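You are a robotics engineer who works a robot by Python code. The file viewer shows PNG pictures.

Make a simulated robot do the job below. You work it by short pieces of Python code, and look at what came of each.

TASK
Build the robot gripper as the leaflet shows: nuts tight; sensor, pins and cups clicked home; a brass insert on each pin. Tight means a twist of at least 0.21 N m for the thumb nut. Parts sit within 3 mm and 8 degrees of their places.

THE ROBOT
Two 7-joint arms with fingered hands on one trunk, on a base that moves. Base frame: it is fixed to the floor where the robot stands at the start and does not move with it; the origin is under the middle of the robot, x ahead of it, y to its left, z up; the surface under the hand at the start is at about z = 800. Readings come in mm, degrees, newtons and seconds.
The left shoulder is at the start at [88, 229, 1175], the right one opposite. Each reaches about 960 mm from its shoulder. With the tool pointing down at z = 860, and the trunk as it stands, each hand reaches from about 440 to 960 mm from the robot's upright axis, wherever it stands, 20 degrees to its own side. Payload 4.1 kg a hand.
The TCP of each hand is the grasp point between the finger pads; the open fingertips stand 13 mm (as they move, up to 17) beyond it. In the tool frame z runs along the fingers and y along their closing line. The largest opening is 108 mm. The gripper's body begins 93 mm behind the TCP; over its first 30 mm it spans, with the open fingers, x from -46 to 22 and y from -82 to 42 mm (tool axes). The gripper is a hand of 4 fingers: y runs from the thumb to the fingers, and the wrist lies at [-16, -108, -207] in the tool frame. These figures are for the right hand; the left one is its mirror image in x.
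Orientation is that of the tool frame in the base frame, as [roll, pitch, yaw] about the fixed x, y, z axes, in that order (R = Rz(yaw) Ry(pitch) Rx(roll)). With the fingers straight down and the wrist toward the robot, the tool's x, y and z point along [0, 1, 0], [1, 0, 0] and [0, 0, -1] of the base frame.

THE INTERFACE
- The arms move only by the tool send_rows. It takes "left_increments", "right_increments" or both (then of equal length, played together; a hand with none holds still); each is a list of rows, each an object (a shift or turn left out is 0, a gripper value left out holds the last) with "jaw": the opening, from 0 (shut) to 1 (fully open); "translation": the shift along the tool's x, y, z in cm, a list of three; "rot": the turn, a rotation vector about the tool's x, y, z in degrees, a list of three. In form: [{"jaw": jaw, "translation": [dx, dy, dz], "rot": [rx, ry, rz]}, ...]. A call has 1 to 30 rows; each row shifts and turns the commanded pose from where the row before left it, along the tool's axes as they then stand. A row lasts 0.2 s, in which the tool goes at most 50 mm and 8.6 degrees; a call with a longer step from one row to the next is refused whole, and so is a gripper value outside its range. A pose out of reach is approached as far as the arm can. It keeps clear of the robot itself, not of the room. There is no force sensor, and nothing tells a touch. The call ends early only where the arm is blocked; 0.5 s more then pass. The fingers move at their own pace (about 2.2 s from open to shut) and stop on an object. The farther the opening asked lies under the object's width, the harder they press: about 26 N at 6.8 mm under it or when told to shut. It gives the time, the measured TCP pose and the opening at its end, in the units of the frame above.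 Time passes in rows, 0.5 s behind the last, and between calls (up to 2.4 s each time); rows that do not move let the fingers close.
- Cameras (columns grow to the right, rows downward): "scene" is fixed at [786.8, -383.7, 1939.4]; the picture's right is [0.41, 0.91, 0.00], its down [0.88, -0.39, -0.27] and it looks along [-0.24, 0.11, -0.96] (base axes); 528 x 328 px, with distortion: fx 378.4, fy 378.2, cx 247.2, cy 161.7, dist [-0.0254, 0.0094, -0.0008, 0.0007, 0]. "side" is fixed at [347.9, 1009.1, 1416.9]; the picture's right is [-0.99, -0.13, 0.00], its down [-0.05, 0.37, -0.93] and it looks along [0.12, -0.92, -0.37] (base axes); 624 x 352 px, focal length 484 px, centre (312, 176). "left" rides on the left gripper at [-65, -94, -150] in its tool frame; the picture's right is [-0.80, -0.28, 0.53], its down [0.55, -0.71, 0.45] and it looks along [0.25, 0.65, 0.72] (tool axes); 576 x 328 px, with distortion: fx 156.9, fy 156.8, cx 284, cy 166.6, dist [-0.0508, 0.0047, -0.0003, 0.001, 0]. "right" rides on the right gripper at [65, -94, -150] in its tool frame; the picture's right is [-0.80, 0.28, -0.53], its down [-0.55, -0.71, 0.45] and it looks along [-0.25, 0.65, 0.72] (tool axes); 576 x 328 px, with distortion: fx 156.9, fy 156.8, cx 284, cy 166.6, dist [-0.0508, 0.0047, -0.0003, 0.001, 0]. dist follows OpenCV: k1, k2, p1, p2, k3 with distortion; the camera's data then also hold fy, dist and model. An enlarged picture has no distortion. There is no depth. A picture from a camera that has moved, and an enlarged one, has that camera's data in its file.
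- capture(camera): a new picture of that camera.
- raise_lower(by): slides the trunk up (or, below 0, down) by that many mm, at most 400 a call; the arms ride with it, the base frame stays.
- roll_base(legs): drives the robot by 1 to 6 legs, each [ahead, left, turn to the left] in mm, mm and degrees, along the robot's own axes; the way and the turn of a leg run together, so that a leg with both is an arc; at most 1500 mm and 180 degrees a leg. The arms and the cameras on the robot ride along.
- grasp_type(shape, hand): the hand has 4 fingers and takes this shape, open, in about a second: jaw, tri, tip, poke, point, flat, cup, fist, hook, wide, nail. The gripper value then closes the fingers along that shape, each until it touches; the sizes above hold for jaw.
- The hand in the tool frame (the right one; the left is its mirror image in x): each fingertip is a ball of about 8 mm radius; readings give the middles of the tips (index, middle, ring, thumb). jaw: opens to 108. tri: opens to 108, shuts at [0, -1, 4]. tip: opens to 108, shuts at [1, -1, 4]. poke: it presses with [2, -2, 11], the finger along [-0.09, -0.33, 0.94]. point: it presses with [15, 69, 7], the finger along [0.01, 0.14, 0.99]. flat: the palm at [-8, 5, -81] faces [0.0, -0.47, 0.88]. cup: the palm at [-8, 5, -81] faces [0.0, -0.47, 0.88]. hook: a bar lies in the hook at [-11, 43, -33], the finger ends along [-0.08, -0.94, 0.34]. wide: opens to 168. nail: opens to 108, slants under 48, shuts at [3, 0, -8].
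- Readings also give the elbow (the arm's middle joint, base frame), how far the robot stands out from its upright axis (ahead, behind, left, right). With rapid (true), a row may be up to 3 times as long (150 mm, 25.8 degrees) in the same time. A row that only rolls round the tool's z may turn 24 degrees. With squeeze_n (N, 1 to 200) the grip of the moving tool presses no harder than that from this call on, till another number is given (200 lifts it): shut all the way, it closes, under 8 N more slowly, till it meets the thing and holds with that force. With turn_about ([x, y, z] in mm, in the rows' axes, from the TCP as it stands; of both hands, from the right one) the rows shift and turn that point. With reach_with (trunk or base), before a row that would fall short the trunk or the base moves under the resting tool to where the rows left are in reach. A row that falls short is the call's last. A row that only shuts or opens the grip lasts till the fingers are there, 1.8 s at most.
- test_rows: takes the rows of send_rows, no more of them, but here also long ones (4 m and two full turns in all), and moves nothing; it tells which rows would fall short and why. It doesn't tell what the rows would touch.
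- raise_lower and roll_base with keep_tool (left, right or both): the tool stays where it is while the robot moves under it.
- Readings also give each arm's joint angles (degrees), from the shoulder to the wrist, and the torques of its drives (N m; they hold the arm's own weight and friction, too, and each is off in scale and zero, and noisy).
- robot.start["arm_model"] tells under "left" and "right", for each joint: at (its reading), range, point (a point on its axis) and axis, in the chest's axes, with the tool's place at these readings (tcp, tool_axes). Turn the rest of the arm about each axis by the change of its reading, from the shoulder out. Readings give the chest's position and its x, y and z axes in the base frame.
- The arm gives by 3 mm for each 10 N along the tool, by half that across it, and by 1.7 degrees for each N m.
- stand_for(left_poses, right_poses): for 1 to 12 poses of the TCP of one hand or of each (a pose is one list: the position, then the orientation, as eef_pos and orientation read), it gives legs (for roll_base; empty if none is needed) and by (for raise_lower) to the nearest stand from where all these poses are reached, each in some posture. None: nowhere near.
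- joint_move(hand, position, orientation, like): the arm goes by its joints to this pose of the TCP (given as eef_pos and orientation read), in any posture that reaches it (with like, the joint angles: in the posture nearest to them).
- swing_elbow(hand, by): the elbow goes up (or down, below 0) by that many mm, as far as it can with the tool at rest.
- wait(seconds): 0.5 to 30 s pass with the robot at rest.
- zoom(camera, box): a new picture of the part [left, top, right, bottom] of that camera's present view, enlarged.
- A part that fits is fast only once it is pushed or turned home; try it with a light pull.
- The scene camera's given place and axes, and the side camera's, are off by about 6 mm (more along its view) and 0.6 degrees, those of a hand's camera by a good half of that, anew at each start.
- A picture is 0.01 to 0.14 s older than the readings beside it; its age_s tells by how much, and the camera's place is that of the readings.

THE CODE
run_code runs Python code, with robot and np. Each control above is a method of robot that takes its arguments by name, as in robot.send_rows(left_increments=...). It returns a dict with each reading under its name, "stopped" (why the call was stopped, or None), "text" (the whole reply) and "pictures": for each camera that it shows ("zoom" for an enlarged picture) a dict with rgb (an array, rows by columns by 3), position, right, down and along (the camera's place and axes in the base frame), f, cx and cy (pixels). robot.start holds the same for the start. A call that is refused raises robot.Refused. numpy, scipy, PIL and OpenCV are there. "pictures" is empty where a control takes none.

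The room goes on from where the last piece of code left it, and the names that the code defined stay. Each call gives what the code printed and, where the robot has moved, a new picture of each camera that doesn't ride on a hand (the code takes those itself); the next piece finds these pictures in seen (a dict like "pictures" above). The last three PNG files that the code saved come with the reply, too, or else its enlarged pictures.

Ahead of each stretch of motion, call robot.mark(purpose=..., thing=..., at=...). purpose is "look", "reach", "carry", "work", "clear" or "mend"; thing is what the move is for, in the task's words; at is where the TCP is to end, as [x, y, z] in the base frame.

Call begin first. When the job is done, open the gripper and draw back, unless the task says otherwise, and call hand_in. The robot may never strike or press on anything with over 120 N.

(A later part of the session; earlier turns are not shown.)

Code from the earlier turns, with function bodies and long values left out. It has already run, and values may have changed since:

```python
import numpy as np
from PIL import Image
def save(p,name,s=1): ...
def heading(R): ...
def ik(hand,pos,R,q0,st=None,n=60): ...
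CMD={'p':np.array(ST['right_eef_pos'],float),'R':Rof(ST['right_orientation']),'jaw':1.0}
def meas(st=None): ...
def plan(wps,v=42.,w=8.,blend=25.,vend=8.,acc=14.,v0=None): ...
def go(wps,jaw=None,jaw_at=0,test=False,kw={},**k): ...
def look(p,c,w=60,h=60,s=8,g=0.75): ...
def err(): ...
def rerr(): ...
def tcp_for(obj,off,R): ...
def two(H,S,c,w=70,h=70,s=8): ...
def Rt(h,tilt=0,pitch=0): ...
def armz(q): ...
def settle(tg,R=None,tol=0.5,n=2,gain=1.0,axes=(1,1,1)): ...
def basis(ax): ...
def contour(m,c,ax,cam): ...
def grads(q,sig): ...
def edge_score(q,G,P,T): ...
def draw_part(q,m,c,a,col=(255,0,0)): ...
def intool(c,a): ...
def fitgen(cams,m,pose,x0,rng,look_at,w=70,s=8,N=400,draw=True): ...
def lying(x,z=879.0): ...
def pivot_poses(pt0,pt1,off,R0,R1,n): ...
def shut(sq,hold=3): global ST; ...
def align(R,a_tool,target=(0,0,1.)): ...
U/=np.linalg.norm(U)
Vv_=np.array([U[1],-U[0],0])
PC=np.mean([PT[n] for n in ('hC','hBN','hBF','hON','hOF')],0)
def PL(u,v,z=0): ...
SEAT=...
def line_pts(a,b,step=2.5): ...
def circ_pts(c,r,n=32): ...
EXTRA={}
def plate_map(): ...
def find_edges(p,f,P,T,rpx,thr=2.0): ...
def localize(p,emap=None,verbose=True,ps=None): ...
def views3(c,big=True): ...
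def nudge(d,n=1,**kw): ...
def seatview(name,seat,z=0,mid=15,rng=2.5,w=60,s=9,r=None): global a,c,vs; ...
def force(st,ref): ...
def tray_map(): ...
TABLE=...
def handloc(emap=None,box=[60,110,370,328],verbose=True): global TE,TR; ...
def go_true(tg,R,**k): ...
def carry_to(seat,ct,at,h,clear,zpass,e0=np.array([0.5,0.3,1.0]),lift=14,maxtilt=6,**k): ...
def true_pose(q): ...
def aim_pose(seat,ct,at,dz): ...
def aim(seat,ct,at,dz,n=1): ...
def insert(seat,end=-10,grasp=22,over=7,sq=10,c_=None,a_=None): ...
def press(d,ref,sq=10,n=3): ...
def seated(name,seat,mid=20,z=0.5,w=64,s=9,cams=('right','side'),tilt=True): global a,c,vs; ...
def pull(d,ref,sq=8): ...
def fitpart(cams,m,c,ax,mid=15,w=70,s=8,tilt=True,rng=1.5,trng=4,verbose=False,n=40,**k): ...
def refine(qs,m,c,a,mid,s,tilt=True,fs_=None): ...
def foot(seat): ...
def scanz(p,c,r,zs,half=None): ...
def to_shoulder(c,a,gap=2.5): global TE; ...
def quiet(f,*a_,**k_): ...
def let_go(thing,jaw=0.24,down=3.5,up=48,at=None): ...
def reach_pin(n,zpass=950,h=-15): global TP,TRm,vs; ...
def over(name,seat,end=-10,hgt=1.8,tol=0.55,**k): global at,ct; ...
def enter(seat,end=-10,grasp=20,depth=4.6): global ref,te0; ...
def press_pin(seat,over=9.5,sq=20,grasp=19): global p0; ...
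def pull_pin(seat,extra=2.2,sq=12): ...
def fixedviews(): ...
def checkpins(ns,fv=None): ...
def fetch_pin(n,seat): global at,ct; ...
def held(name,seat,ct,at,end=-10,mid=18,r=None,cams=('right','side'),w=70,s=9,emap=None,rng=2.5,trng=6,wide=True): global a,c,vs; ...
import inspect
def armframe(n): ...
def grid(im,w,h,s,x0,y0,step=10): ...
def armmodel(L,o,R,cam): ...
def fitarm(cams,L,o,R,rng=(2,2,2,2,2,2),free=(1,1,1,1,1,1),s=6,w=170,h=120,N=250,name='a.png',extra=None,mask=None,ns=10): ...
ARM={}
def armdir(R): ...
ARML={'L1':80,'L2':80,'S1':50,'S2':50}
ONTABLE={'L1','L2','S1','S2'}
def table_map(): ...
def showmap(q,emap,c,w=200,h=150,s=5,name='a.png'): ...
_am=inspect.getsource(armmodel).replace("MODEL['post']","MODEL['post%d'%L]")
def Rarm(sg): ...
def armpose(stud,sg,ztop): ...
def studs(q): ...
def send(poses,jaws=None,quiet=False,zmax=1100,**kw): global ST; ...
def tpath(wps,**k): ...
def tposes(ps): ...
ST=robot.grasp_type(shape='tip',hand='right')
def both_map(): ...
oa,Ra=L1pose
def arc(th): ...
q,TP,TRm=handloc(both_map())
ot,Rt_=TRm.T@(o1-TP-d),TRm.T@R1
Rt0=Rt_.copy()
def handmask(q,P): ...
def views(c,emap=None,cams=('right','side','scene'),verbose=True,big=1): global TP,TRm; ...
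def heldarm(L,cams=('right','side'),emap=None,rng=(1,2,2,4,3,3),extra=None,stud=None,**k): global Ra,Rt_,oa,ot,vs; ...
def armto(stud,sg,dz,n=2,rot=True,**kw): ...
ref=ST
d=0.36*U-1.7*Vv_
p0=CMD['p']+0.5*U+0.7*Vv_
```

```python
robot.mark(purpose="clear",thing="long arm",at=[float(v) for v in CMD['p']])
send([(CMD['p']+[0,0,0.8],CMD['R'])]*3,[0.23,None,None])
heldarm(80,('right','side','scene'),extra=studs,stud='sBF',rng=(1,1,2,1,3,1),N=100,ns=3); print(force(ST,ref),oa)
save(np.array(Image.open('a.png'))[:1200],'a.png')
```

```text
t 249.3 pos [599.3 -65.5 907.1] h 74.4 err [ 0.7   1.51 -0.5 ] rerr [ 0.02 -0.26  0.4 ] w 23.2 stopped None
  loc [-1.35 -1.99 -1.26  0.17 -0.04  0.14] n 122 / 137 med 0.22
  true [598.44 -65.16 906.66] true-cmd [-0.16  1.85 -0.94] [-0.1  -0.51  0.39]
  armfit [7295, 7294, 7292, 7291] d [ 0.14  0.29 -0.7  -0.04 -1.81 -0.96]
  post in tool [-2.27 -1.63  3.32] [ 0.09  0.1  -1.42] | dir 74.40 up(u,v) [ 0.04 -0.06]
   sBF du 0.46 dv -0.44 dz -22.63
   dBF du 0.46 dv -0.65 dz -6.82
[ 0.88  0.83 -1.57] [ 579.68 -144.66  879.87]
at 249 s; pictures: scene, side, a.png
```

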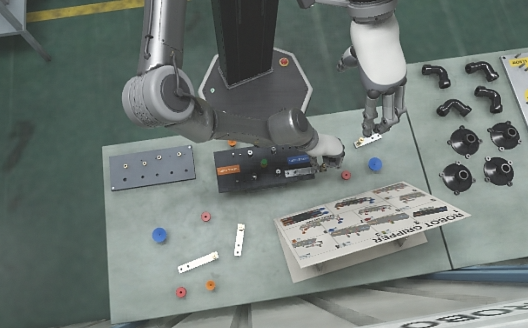

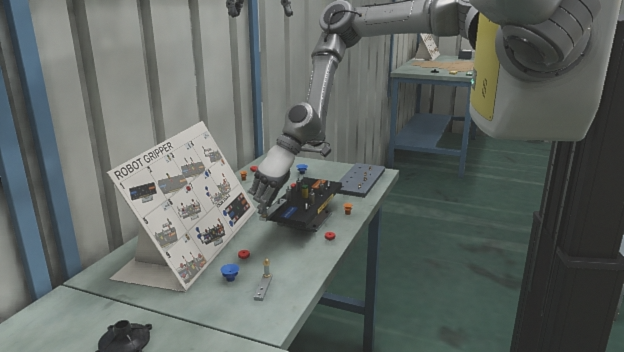

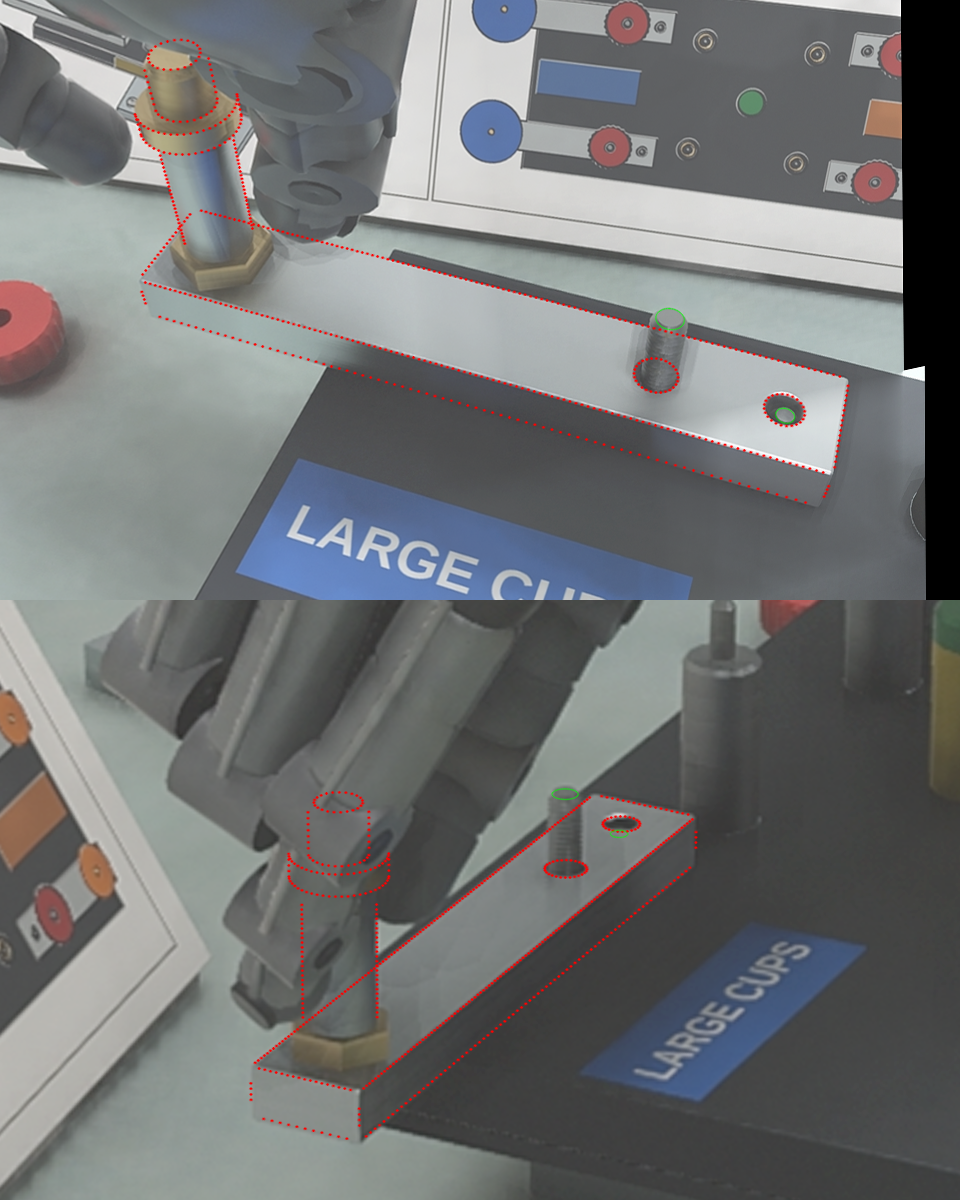

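```python
_am=_am.replace('-8.9','-9.8').replace('-8.5','-9.4'); exec(_am)
ARM['L1']=(np.r_[oa[:2],880.0],Ra.copy()); ONPLATE={'L1'}
def plate_map():
    E=[]
    def poly(P,st):
        for i in range(len(P)): E.append(line_pts(P[i],P[(i+1)%len(P)],st))
    poly([PL(141.7,61.85),PL(-141.7,61.85),PL(-141.7,-61.85),PL(141.7,-61.85)],4)
    for sg in (-1,1): poly([PL(sg*72,11),PL(sg*138,11),PL(sg*138,-11),PL(sg*72,-11)],2)
    for n,(c_,r) in EXTRA.items(): E.append(circ_pts(c_,r,24))
    return np.vstack([e[0] for e in E]),np.vstack([e[1] for e in E])
def postpose(n,lean,flip=False):
    o,Rr=ARM[n]; R=Rt(armdir(Rr)+(180 if flip else 0),lean); return o+Rr@[ARML[n],0,24.5]-R@[0.5,-1.5,3.8],R
p0=CMD['p']
for lean in (0,20,30):
    tg,R=postpose('L2',lean); print(lean,tg)
    tposes([(p0+[0,0,50],CMD['R']),(np.r_[tg[:2],940],R),(tg,R)])
for n,fl in (('S1',0),('S1',1),('S2',0),('S2',1)):
  for lean in (0,20):
    tg,R=postpose(n,lean,fl); print(n,fl,lean,tg,heading(R)); print('   ',ik('right',tg,R,ST['right_joint angles'],ST))
```

```text
0 [ 699.08 -453.09  838.09]
right hand would fall short: row 2, 3 (row 2: joint 3 at its end (1 is at the shoulder); short by 9.0 mm and 1.0 degrees; the last pose is in reach with the trunk moved by -150.0 mm; with reach_with the robot looks for a place from which the rows are in reach)
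right fingertips at the last pose, as now bent (base frame): [[701.0, -432.0, 833.0], [709.0, -456.0, 890.0], [727.0, -460.0, 898.0], [700.0, -473.0, 835.0]]
20 [ 697.75 -453.03  838.03]
every row is in reach
right fingertips at the last pose, as now bent (base frame): [[701.0, -432.0, 833.0], [689.0, -456.0, 890.0], [703.0, -459.0, 903.0], [700.0, -473.0, 835.0]]
30 [ 697.11 -453.    837.83]
every row is in reach
right fingertips at the last pose, as now bent (base frame): [[702.0, -432.0, 833.0], [680.0, -455.0, 887.0], [691.0, -459.0, 903.0], [700.0, -473.0, 835.0]]
S1 0 0 [ 654.85 -350.06  838.08] 149.03961014945904
    (array([  61.79,   27.  , -144.7 ,    4.  ,   -2.71,   98.45,   10.87]), np.float64(0.11017285601976251))
S1 0 20 [ 654.17 -351.2   838.02] 149.03961014945904
    (array([  57.71,   31.24, -138.35,    4.69,    5.54,   96.68,   -4.32]), np.float64(0.05797978712793572))
S1 1 0 [ 656.91 -352.47  838.08] -30.960389850540988
    (array([  57.78,   56.34, -102.18,   92.72,   23.37,  -55.57,  119.99]), np.float64(0.0003551319993543873))
S1 1 20 [ 657.59 -351.32  838.02] -30.960389850540988
    (array([  66.34,   46.31, -110.76,   87.35,   38.26,  -70.09,  109.36]), np.float64(0.0005625696619207636))
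S2 0 0 [562.07  92.89 838.07] -91.37847197889334
    (array([  58.49,  -13.03,  -75.43,   46.31,   43.88, -110.57,  162.5 ]), np.float64(0.0004750051743077049))
S2 0 20 [563.4   92.85 838.01] -91.37847197889334
    (array([  74.78,  -14.53, -100.53,   32.98,   92.43, -103.38,  149.1 ]), np.float64(0.09018586948577505))
S2 1 0 [563.14  95.86 838.07] 88.62152802110667
    (array([  80.73,   17.98, -127.06,   75.08,   11.19,    9.43,   72.14]), np.float64(0.0016328793085984134))
S2 1 20 [561.81  95.89 838.01] 88.62152802110667
    (array([  74.59,   22.11, -119.63,   86.16,   -4.34,  -16.83,   66.76]), np.float64(0.00023290797455143938))
at 249 s; pictures: scene, side
```

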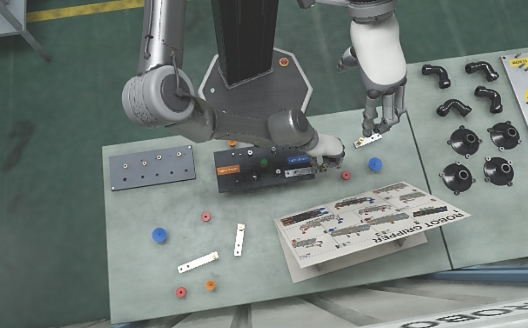

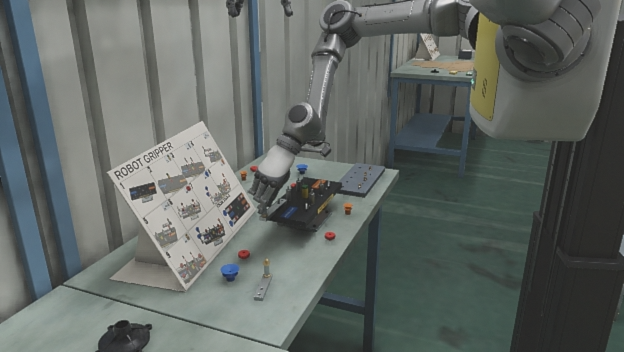

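```python
tg,R=postpose('L2',20); p0=CMD['p'].copy()
robot.mark(purpose="reach",thing="long arm",at=[float(v) for v in tg])
go([(p0+[0,0,62],None),(np.r_[tg[:2]+[-20,100],955],R),(np.r_[tg[:2],925],R),(tg+[0,0,36],R)],jaw=0.27,v=46,v0=7,vend=6,acc=11,blend=[22,50,30])
print(ST['right_fingertips'],ST['right_joint angles'],ST['right_elbow'])
def atpost(n,emap=None,name='a.png'):
    global q,TP,TRm
    q,TP,TRm=handloc(emap or table_map())
    o2,R2=fitarm([q],ARML[n],*ARM[n],rng=(1,1,0,0,0,.5),free=(1,1,0,0,0,1),h=110,w=160,s=6,N=30,ns=2,name=name)
    pa=o2+R2@[ARML[n],0,24.5]; d=pa-(TP+TRm@[0.5,-1.3,3.8]); print('  to go',d); return o2,R2,d
o1,R1,d=atpost('L2')
```

```text
t 253.3 pos [ 698.6 -452.3  874.8] h 87.5 err [0.85 0.73 0.77] rerr [ 0.09 -0.1   0.1 ] w 26.5 stopped None
[[1.0, 22.0, 5.1], [-9.2, -4.2, -50.7], [-26.5, -7.0, -60.2], [-1.3, -22.5, 3.1]] [57.3, 57.5, -105.9, 44.1, -1.3, 50.9, 35.1] [347.1, -503.1, 1247.6]
  loc [-1.19 -1.02  0.13 -0.06 -0.14  0.03] n 915 / 1047 med 0.38
  true [ 698.49 -452.17  874.34] true-cmd [0.74 0.86 0.31] [ 0.09 -0.41  0.04]
  armfit [2590, 2590, 2590] d [-0.02  0.01  0.    0.   -0.    0.09]
  to go [ -0.87  -1.08 -36.32]
at 253 s; pictures: scene, side, a.png
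```

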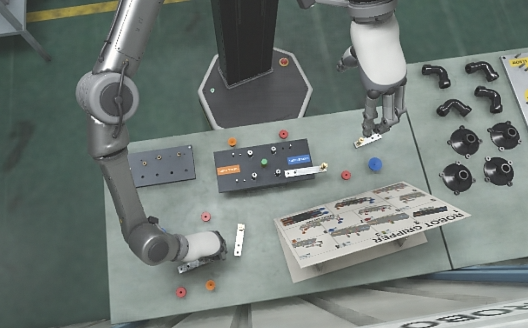

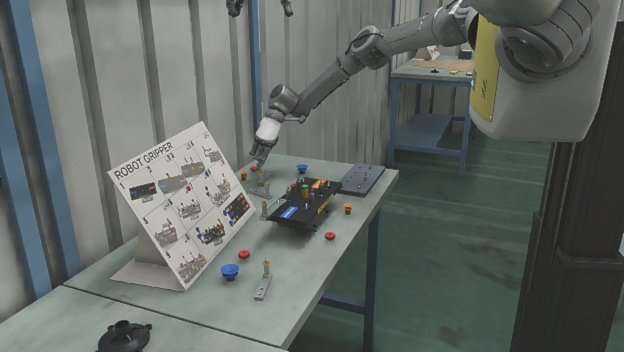

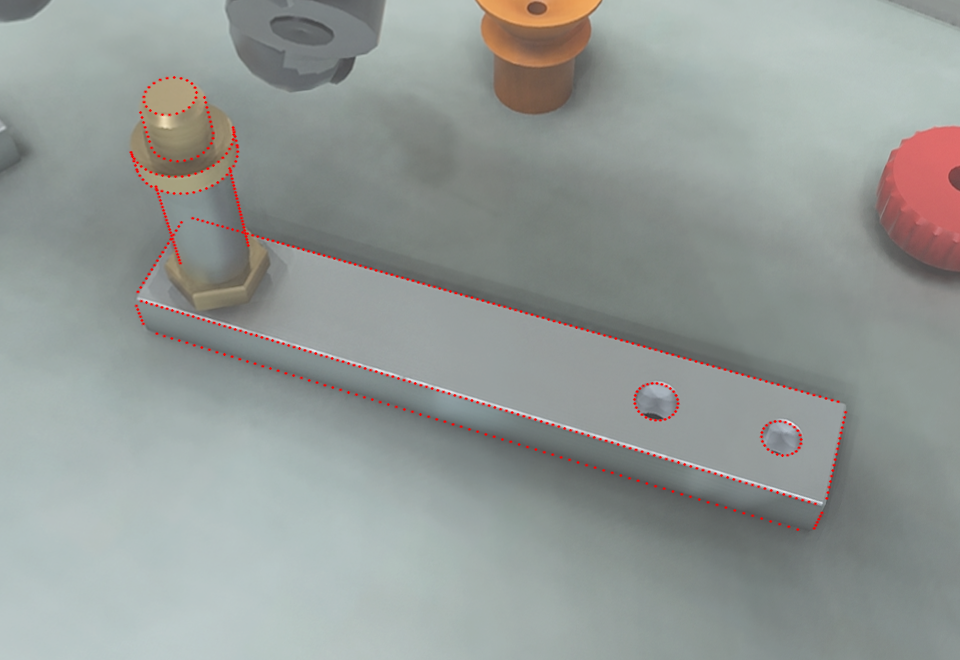

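```python
go([(CMD['p']+d,None)],v=14,v0=5,vend=4,acc=5)
o1,R1,d=atpost('L2'); print(TRm.T@d)
```

```text
t 254.6 pos [ 698.3 -452.8  837.8] h 87.6 err [1.42 1.31 0.08] rerr [ 0.18 -0.11  0.14] w 26.5 stopped None
  loc [ 0.41 -2.16 -1.7  -0.02 -0.17  0.07] n 873 / 1024 med 0.40
  true [ 697.66 -453.05  838.49] true-cmd [0.78 1.06 0.78] [ 0.16 -0.34  0.07]
  armfit [2567, 2567, 2567] d [-0.02  0.03  0.    0.   -0.    0.08]
  to go [-0.04 -0.2  -0.46]
[ 0.19 -0.21  0.42]
at 255 s; pictures: scene, side, a.png
```

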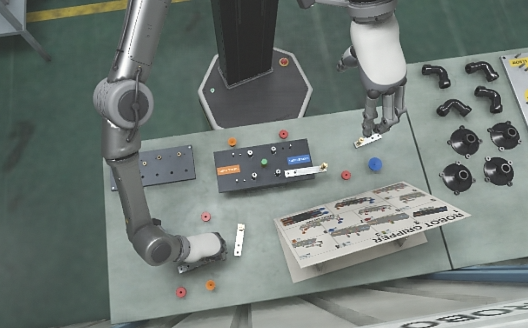

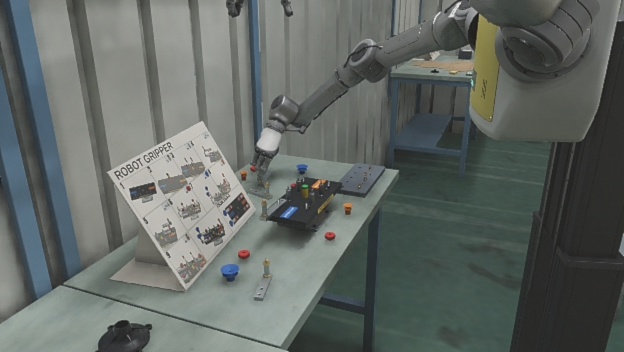

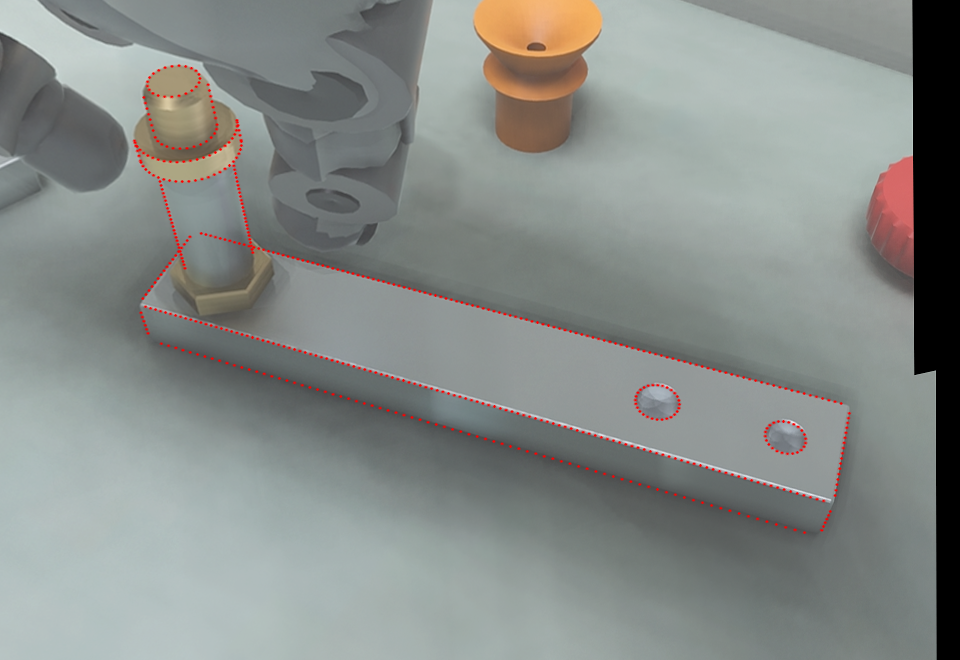

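```python
def liftarm(n,sq=12):
    global ot,Rt_,Rt0
    shut(sq,5); ot,Rt_=TRm.T@(o1-TP),TRm.T@R1; Rt0=Rt_.copy(); ONTABLE.discard(n)
    robot.mark(purpose="carry",thing="long arm" if n[0]=='L' else "short arm",at=[float(v) for v in dest])
    go([(CMD['p']+[0,0,22],None)],v=10,v0=3,acc=4,vend=8); print(ST['right_fingertips'])
    heldarm(ARML[n],('right',),table_map(),N=120,ns=4)
dest=PL(165,-40,38); liftarm('L2')
```

```text
shut t 256.8 pos [ 698.4 -452.7  837.8] h 87.3 err [1.52 1.41 0.08] rerr [ 0.08 -0.2  -0.1 ] w 7.1 stopped None
  tips [[1.1, 10.7, 3.9], [-8.7, -1.3, -61.7], [-26.4, -4.8, -70.1], [0.3, -12.6, 2.5]]
 t 258.1 pos [ 697.7 -452.6  859.3] h 87.3 err [ 0.82  1.51 -0.42] rerr [ 0.08 -0.2  -0.1 ] w 7.7 stopped None
[[1.6, 10.3, 4.2], [-8.8, -2.0, -63.1], [-26.4, -4.8, -70.1], [0.3, -13.0, 2.3]]
  loc [-0.3  -2.26  0.11 -0.   -0.    0.1 ] n 473 / 537 med 0.42
  true [ 696.59 -452.02  859.28] true-cmd [-0.29  2.09 -0.44] [ 0.05 -0.45 -0.01]
  armfit [2301, 2300, 2083, 2075, 2075] d [0.32 0.13 0.54 3.66 0.34 1.18]
  post in tool [ 0.59 -1.08  4.  ] [-0.09  3.66 -1.22] | dir 88.63 up(u,v) [1.23 3.34]
at 258 s; pictures: scene, side, a.png
```

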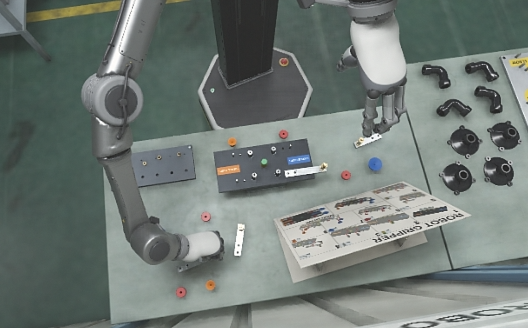

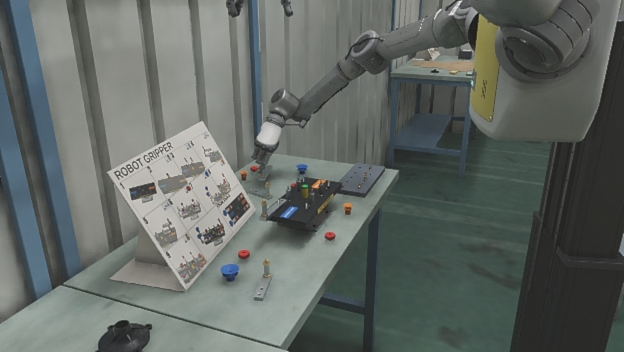

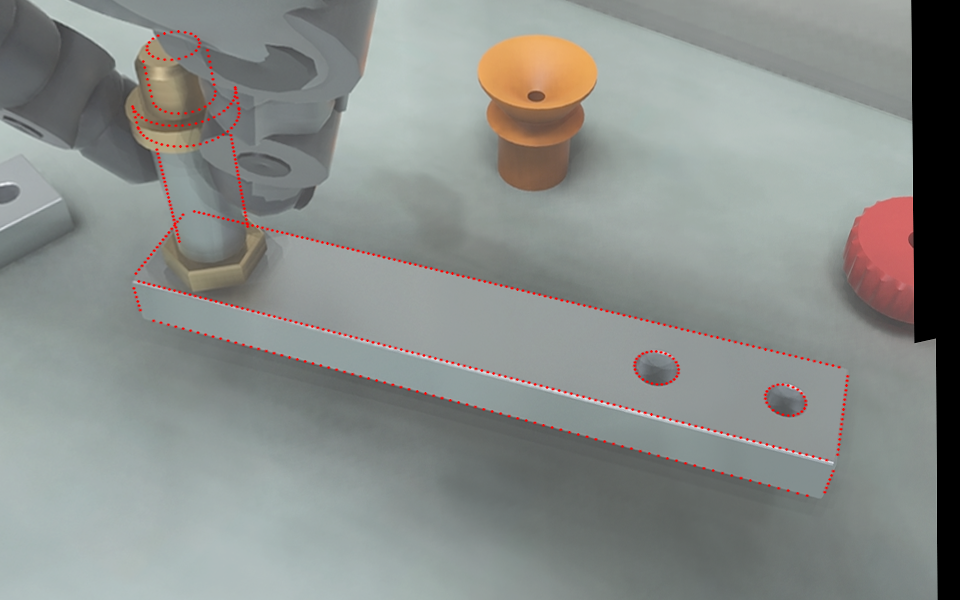

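```python
exec(inspect.getsource(heldarm).replace('[x,0,-9]','[x,0,-10]')); exec(inspect.getsource(armto).replace('893.5+9+dz','893.5+10+dz').replace('[0,0,-9]','[0,0,-10]'))
p,R=armpose('sBN',1,893.5+10+5); p=p-[-0.3,1.2,-0.7]; p0=CMD['p'].copy()
wp=[(np.r_[p0[:2]+[-8,20],972],None),(np.r_[p[:2],972],R),(p,R)]
ps=plan(wp,v=36,w=8,v0=8,vend=4,acc=8,blend=[60,16])
for pp_,R_ in ps[1::2]:
    e=pp_+R_@(ot+Rt_@[-30,0,-10]); print(pp_.round(),'end u,v,z',round((e-PC)@U),round((e-PC)@Vv_),round(e[2]))
send(ps); print(ST['right_fingertips'],ST['right_joint angles'],ST['right_elbow'])
heldarm(80,('right','side','scene'),extra=studs,stud='sBN')
```

```text
[ 695. -450.  882.] end u,v,z -288 255 845
[ 691. -439.  934.] end u,v,z -279 248 896
[ 670. -391.  971.] end u,v,z -238 213 934
[ 643. -328.  972.] end u,v,z -185 167 934
[ 616. -265.  972.] end u,v,z -132 121 934
[ 590. -202.  972.] end u,v,z -78 75 934
[ 563. -140.  972.] end u,v,z -25 29 934
[536. -77. 972.] end u,v,z 28 -18 934
[523. -47. 953.] end u,v,z 54 -39 914
[523. -47. 938.] end u,v,z 54 -39 899
 t 263.3 pos [524.7 -46.2 936. ] h 73.9 err [ 1.67  0.91 -1.6 ] rerr [-0.09 -0.31  0.15] w 7.8 stopped None
[[1.6, 10.3, 4.2], [-8.8, -2.0, -63.1], [-27.7, -4.8, -71.4], [0.3, -11.8, 2.7]] [81.0, 44.4, -124.3, 119.4, -9.5, -40.8, 73.5] [439.9, -400.8, 1333.9]
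  loc [-0.81  0.76  3.29 -0.21  0.31 -0.15] n 58 / 78 med 0.21
  true [526.43 -45.77 932.82] true-cmd [ 3.4   1.34 -4.78] [-0.12  0.13  0.28]
  armfit [4689, 4554, 4503, 4497, 4496, 4483, 4375, 4334, 4187, 4059, 4000] d [-0.13  1.92  2.02 -0.59  1.9   0.34]
  post in tool [ 2.63 -0.67  2.68] [ 1.53  3.05 -2.25] | dir 75.58 up(u,v) [ 2.04 -0.51]
   sBN du 0.36 dv 2.31 dz 4.19
   dBN du 0.37 dv 2.53 dz 20.74
at 263 s; pictures: scene, side, a.png
```

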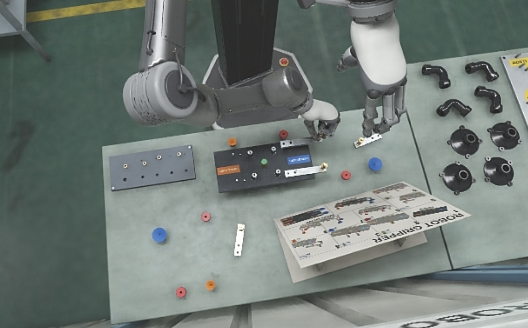

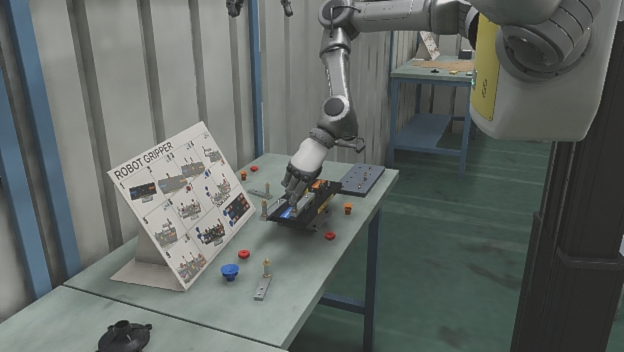

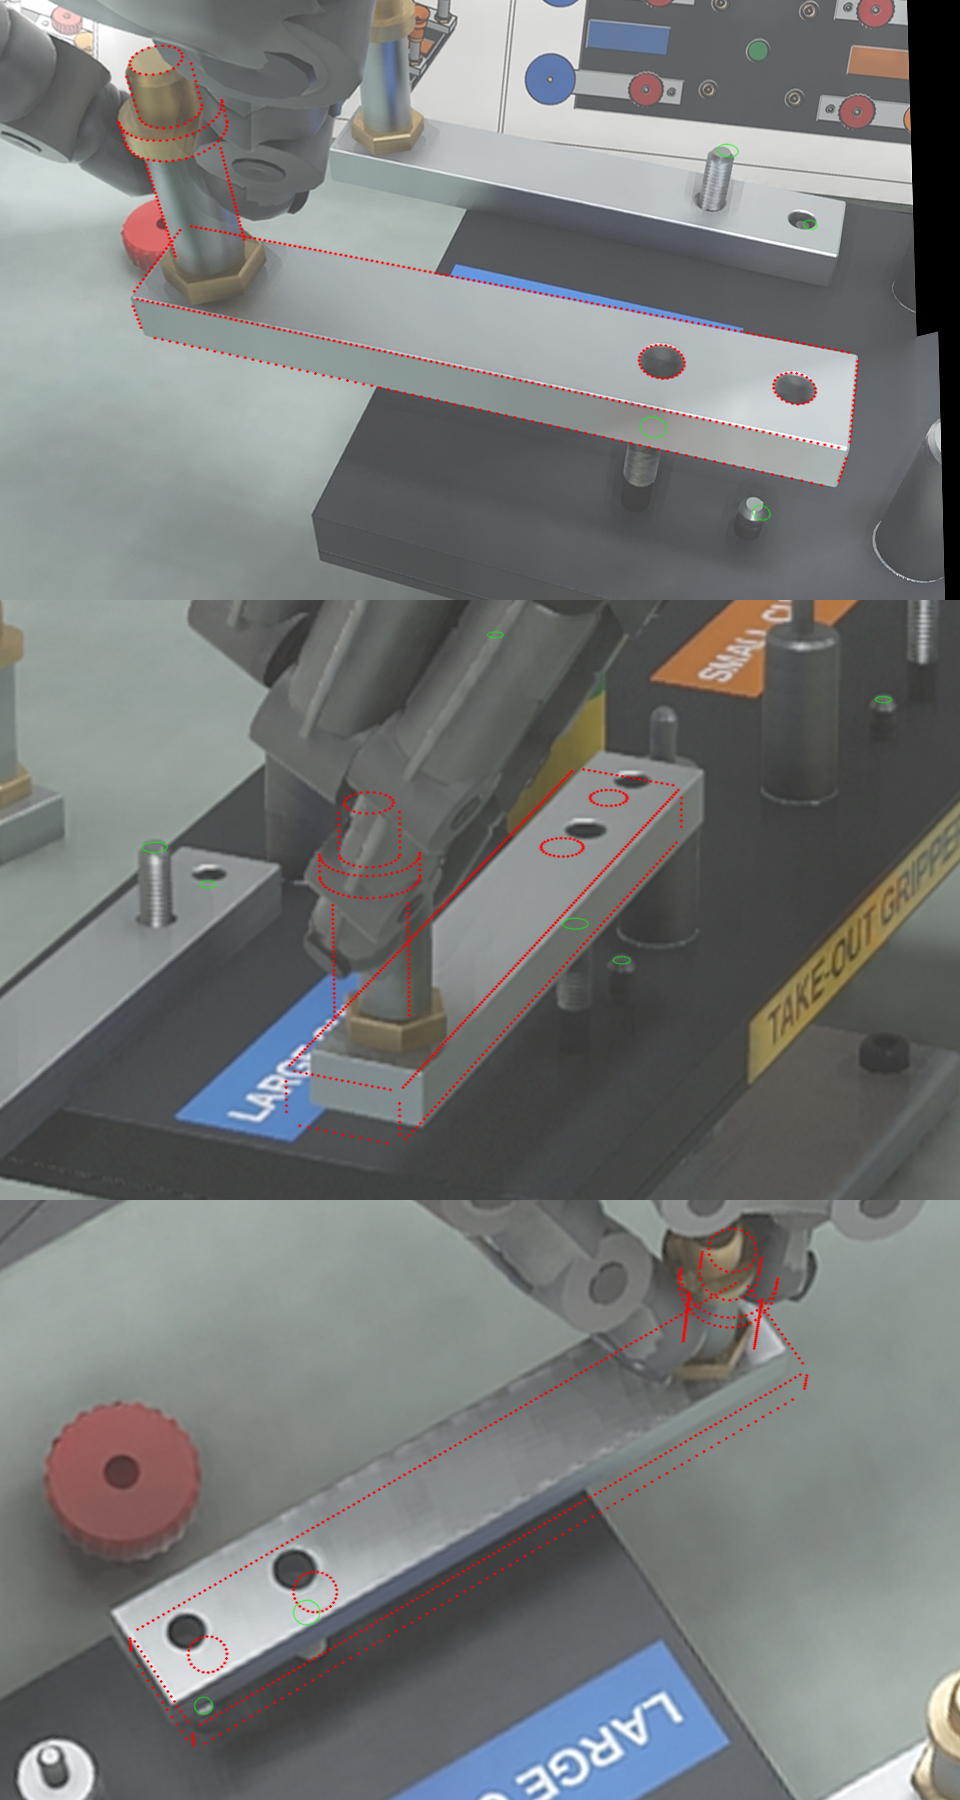

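```python
PINP={'hBN':(-0.7,-1.7),'hBF':(-0.2,-0.5),'hON':(0.6,-2.0),'hOF':(0.4,0.5)}; FREESTUD={'BN','BF','ON','OF'}; FREEDOWEL={'BN','ON','OF'}
_pm0=plate_map
def plate_map():
    cam=meas()[0]+meas()[1]@np.array([65,-94,-150.]); E=[_pm0()]
    for n,t in PINP.items():
        ax=np.r_[np.radians(t),1]; E.append(contour(dict(seg=[(0.7,7,30.2,7)],circ=[(0.1,6.95,'f'),(41.9,1.4)]),SEAT[n]+[0,0,.15],ax/np.linalg.norm(ax),cam))
    E.append(contour(dict(seg=[(0,9,33,9)],circ=[(0,9,'f'),(28.2,9,'f')]),SEAT['hC']+[0,0,.2],np.array([0,0,1.]),cam))
    E=[E[0]]+[(e[0][::2],e[1][::2]) for e in E[1:]]
    for n in FREESTUD: E.append(circ_pts(np.r_[SEAT['s'+n][:2],893.6],2.2,12))
    for n in FREEDOWEL: E.append(circ_pts(np.r_[SEAT['d'+n][:2],877.9],1.45,12))
    for n in ONPLATE: e=armmodel(ARML[n],*ARM[n],cam); E.append((e[0][::3],e[1][::3]))
    for n in ('n1','n2','n3'):
        if n in TABLE: E.append(circ_pts(*TABLE[n],20))
    return np.vstack([e[0] for e in E]),np.vstack([e[1] for e in E])
ot=ot-Rt_@[0,0,0]
heldarm(80,('right','side','scene'),extra=studs,stud='sBN')
```

```text
loc [-1.54 -2.24 -0.66  0.06  0.    0.04] n 244 / 313 med 0.73
  true [522.84 -45.85 935.8 ] true-cmd [-0.19  1.26 -1.81] [-0.26 -0.26  0.11]
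  armfit [7389, 7386, 7386, 7385, 7383, 7383, 7382, 7382, 7381, 7380, 7368] d [-0.23  0.45  0.61  0.   -0.01 -0.07]
  post in tool [ 2.74 -0.89  1.95] [ 1.55  3.06 -2.18] | dir 75.32 up(u,v) [ 2.07 -0.92]
   sBN du -0.88 dv -1.64 dz 7.81
   dBN du -0.87 dv -1.50 dz 24.37
at 263 s; pictures: a.png
```

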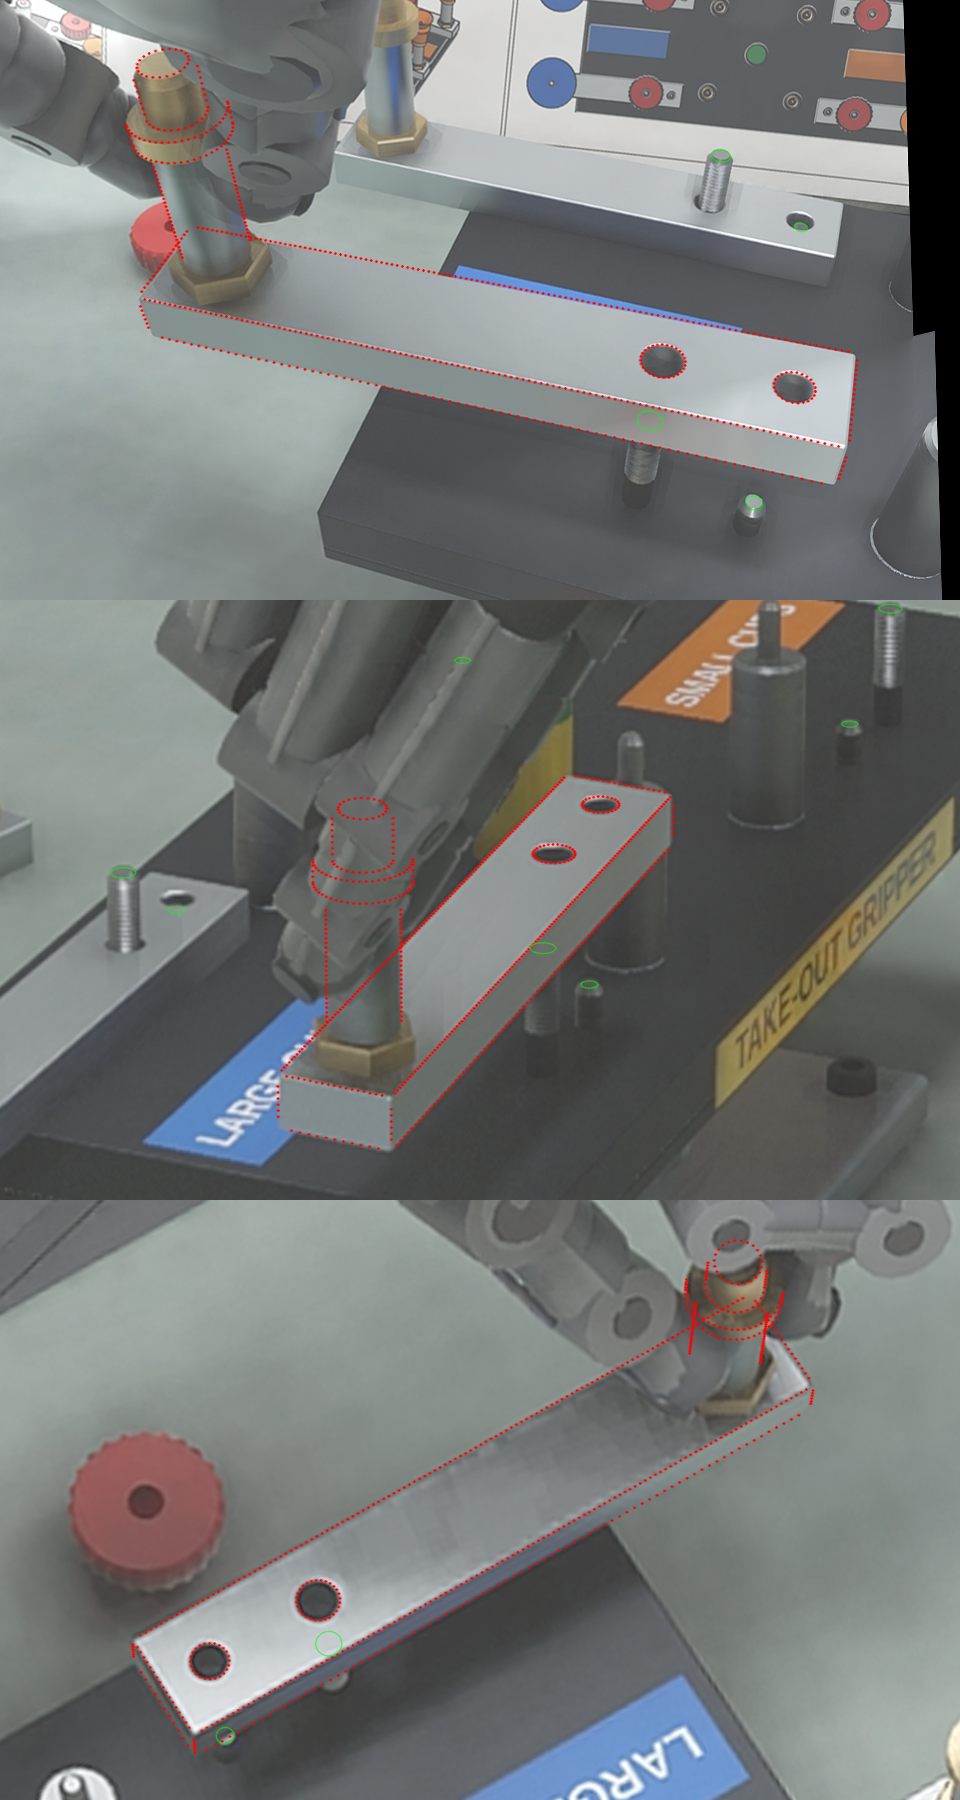

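```python
armto('sBN',1,2.0)
heldarm(80,('right','side','scene'),extra=studs,stud='sBN',rng=(1,1,1,1,1,1),N=60,ns=3); print(ST['right_fingertips'])
save(np.array(Image.open('a.png'))[:1200],'a.png')
```

```text
t 264.3 pos [524.5 -47.9 932.8] h 73.3 err [-1.07  0.33 -1.92] rerr [-0.2  -0.25 -0.12] w 7.8 stopped None
  loc [-2.35 -1.75  0.04  0.2   0.04  0.07] n 218 / 288 med 0.79
  true [524.54 -47.15 932.54] true-cmd [-1.03  1.08 -2.17] [-0.36 -0.29 -0.15]
  armfit [7474, 7473, 7473, 7472] d [-0.03 -0.    0.01 -0.06 -0.02  0.06]
  post in tool [ 2.78 -0.93  1.89] [ 1.5   3.   -2.23] | dir 74.77 up(u,v) [ 0.07 -0.11]
   sBN du -0.47 dv -1.03 dz 1.76
   dBN du -0.47 dv -1.10 dz 17.58
[[1.6, 10.3, 4.2], [-8.8, -2.0, -63.1], [-27.7, -4.8, -71.4], [1.1, -12.0, 3.5]]
at 264 s; pictures: scene, side, a.png
```

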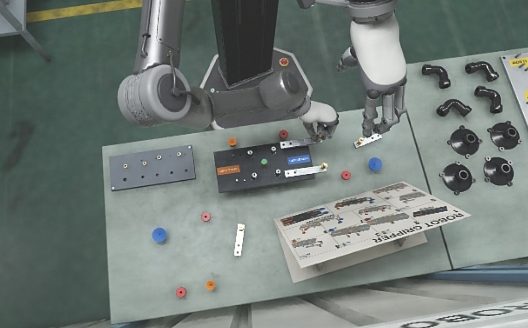

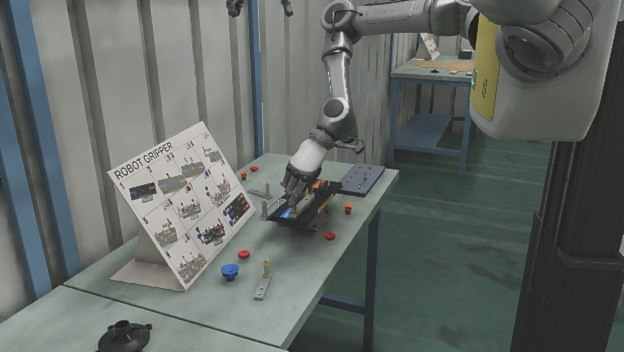

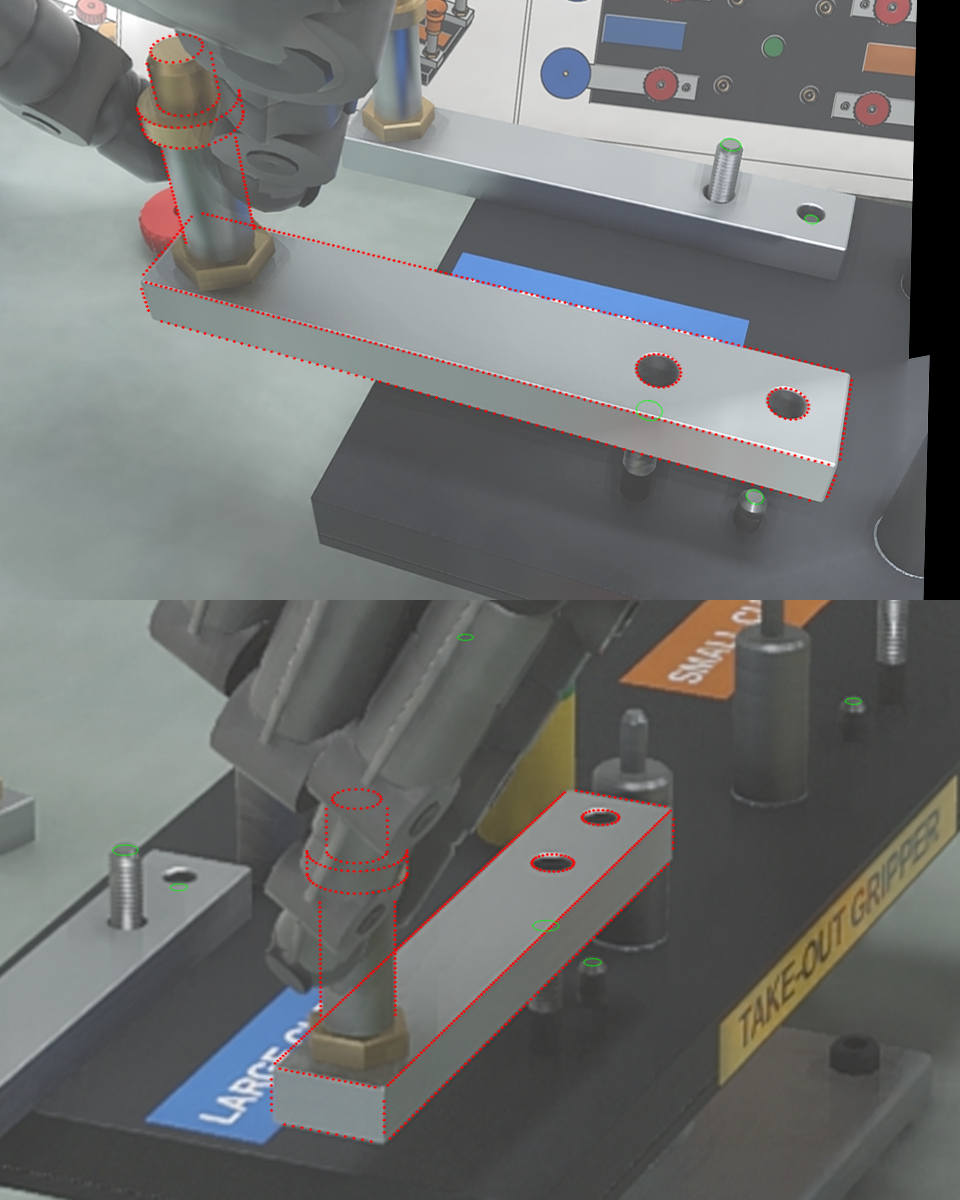

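```python
def armdown(stud,L,zs,gain=1.0,first=1):
    e=oa+Ra@[0,0,-10]-SEAT[stud]; e[2]=0; p0=CMD['p']-e*gain
    send([(p0-[0,0,z],CMD['R']) for z in zs],quiet=True)
    heldarm(L,('right','side','scene'),extra=studs,stud=stud,rng=(1,1,2,1,3,1),N=100,ns=3); print('  F',force(ST,ref),'z',oa[2])
    save(np.array(Image.open('a.png'))[:1200],'a.png')
ref=ST; armdown('sBN',80,(0.3,0.8,2.5,5.5))
```

```text
loc [-1.03 -1.42 -0.39  0.04 -0.06  0.11] n 199 / 279 med 0.74
  true [526.12 -47.47 927.23] true-cmd [-0.57  0.58 -1.99] [-0.31 -0.41 -0.08]
  armfit [7778, 7778, 7776, 7776] d [ 0.09  0.02 -0.1   0.1   0.07 -0.17]
  post in tool [ 2.71 -0.82  2.11] [ 1.63  3.1  -2.1 ] | dir 74.67 up(u,v) [ 0.05 -0.11]
   sBN du -0.24 dv 0.60 dz -3.75
   dBN du -0.24 dv 0.49 dz 12.06
  F [-0.57  0.35 -1.05] z 899.7455979561379
at 265 s; pictures: scene, side, a.png
```

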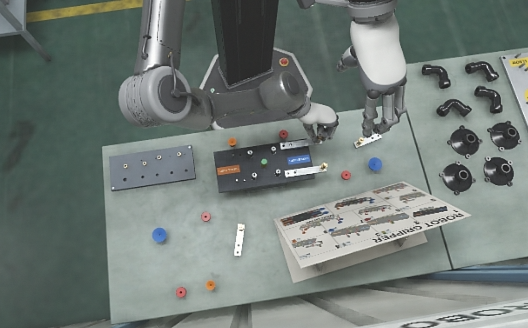

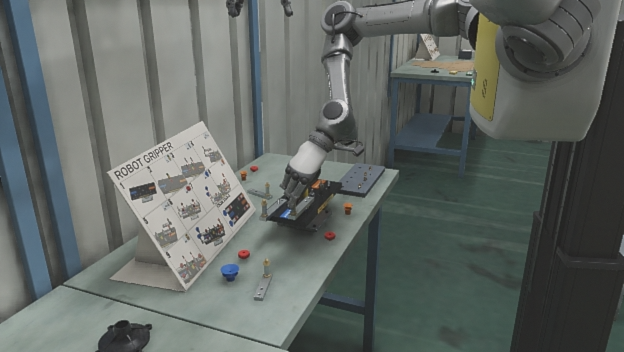

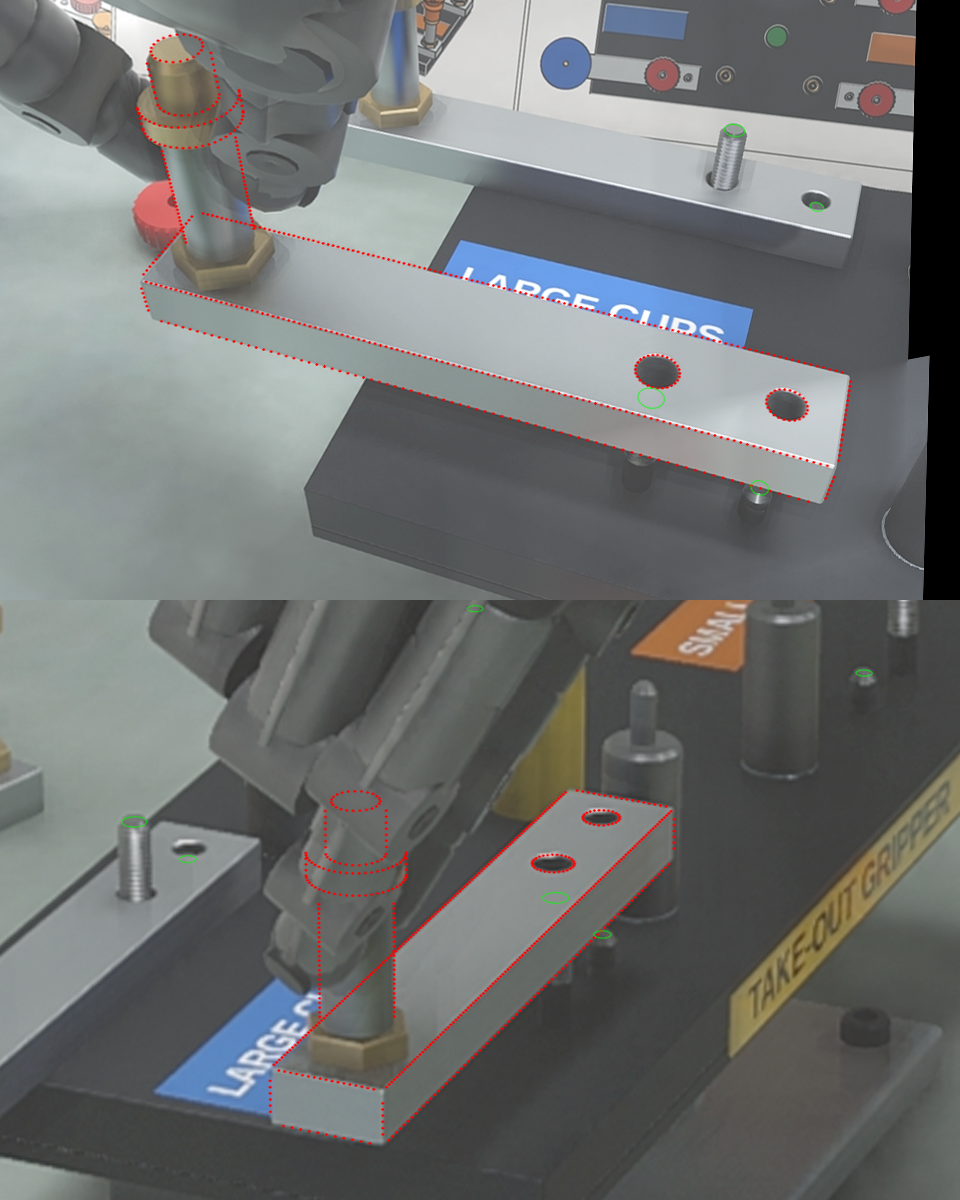

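```python
armdown('sBN',80,(2,6,10,13,16,18,19.6),gain=0.7)
```

```text
loc [-0.42 -1.22 -0.65  0.01 -0.14  0.11] n 227 / 297 med 0.61
  true [525.14 -46.85 907.74] true-cmd [-1.19  0.92 -1.88] [-0.38 -0.49 -0.08]
  armfit [7491, 7488, 7488, 7485] d [ 0.14 -0.06 -0.18 -0.06  0.08 -0.06]
  post in tool [ 2.74 -0.66  2.37] [ 1.72  3.03 -2.07] | dir 74.61 up(u,v) [ 0.17 -0.27]
   sBN du 0.19 dv -0.41 dz -23.32
   dBN du 0.19 dv -0.54 dz -7.45
  F [ 0.34  1.3  -2.68] z 880.1829802722488
at 267 s; pictures: scene, side, a.png
```

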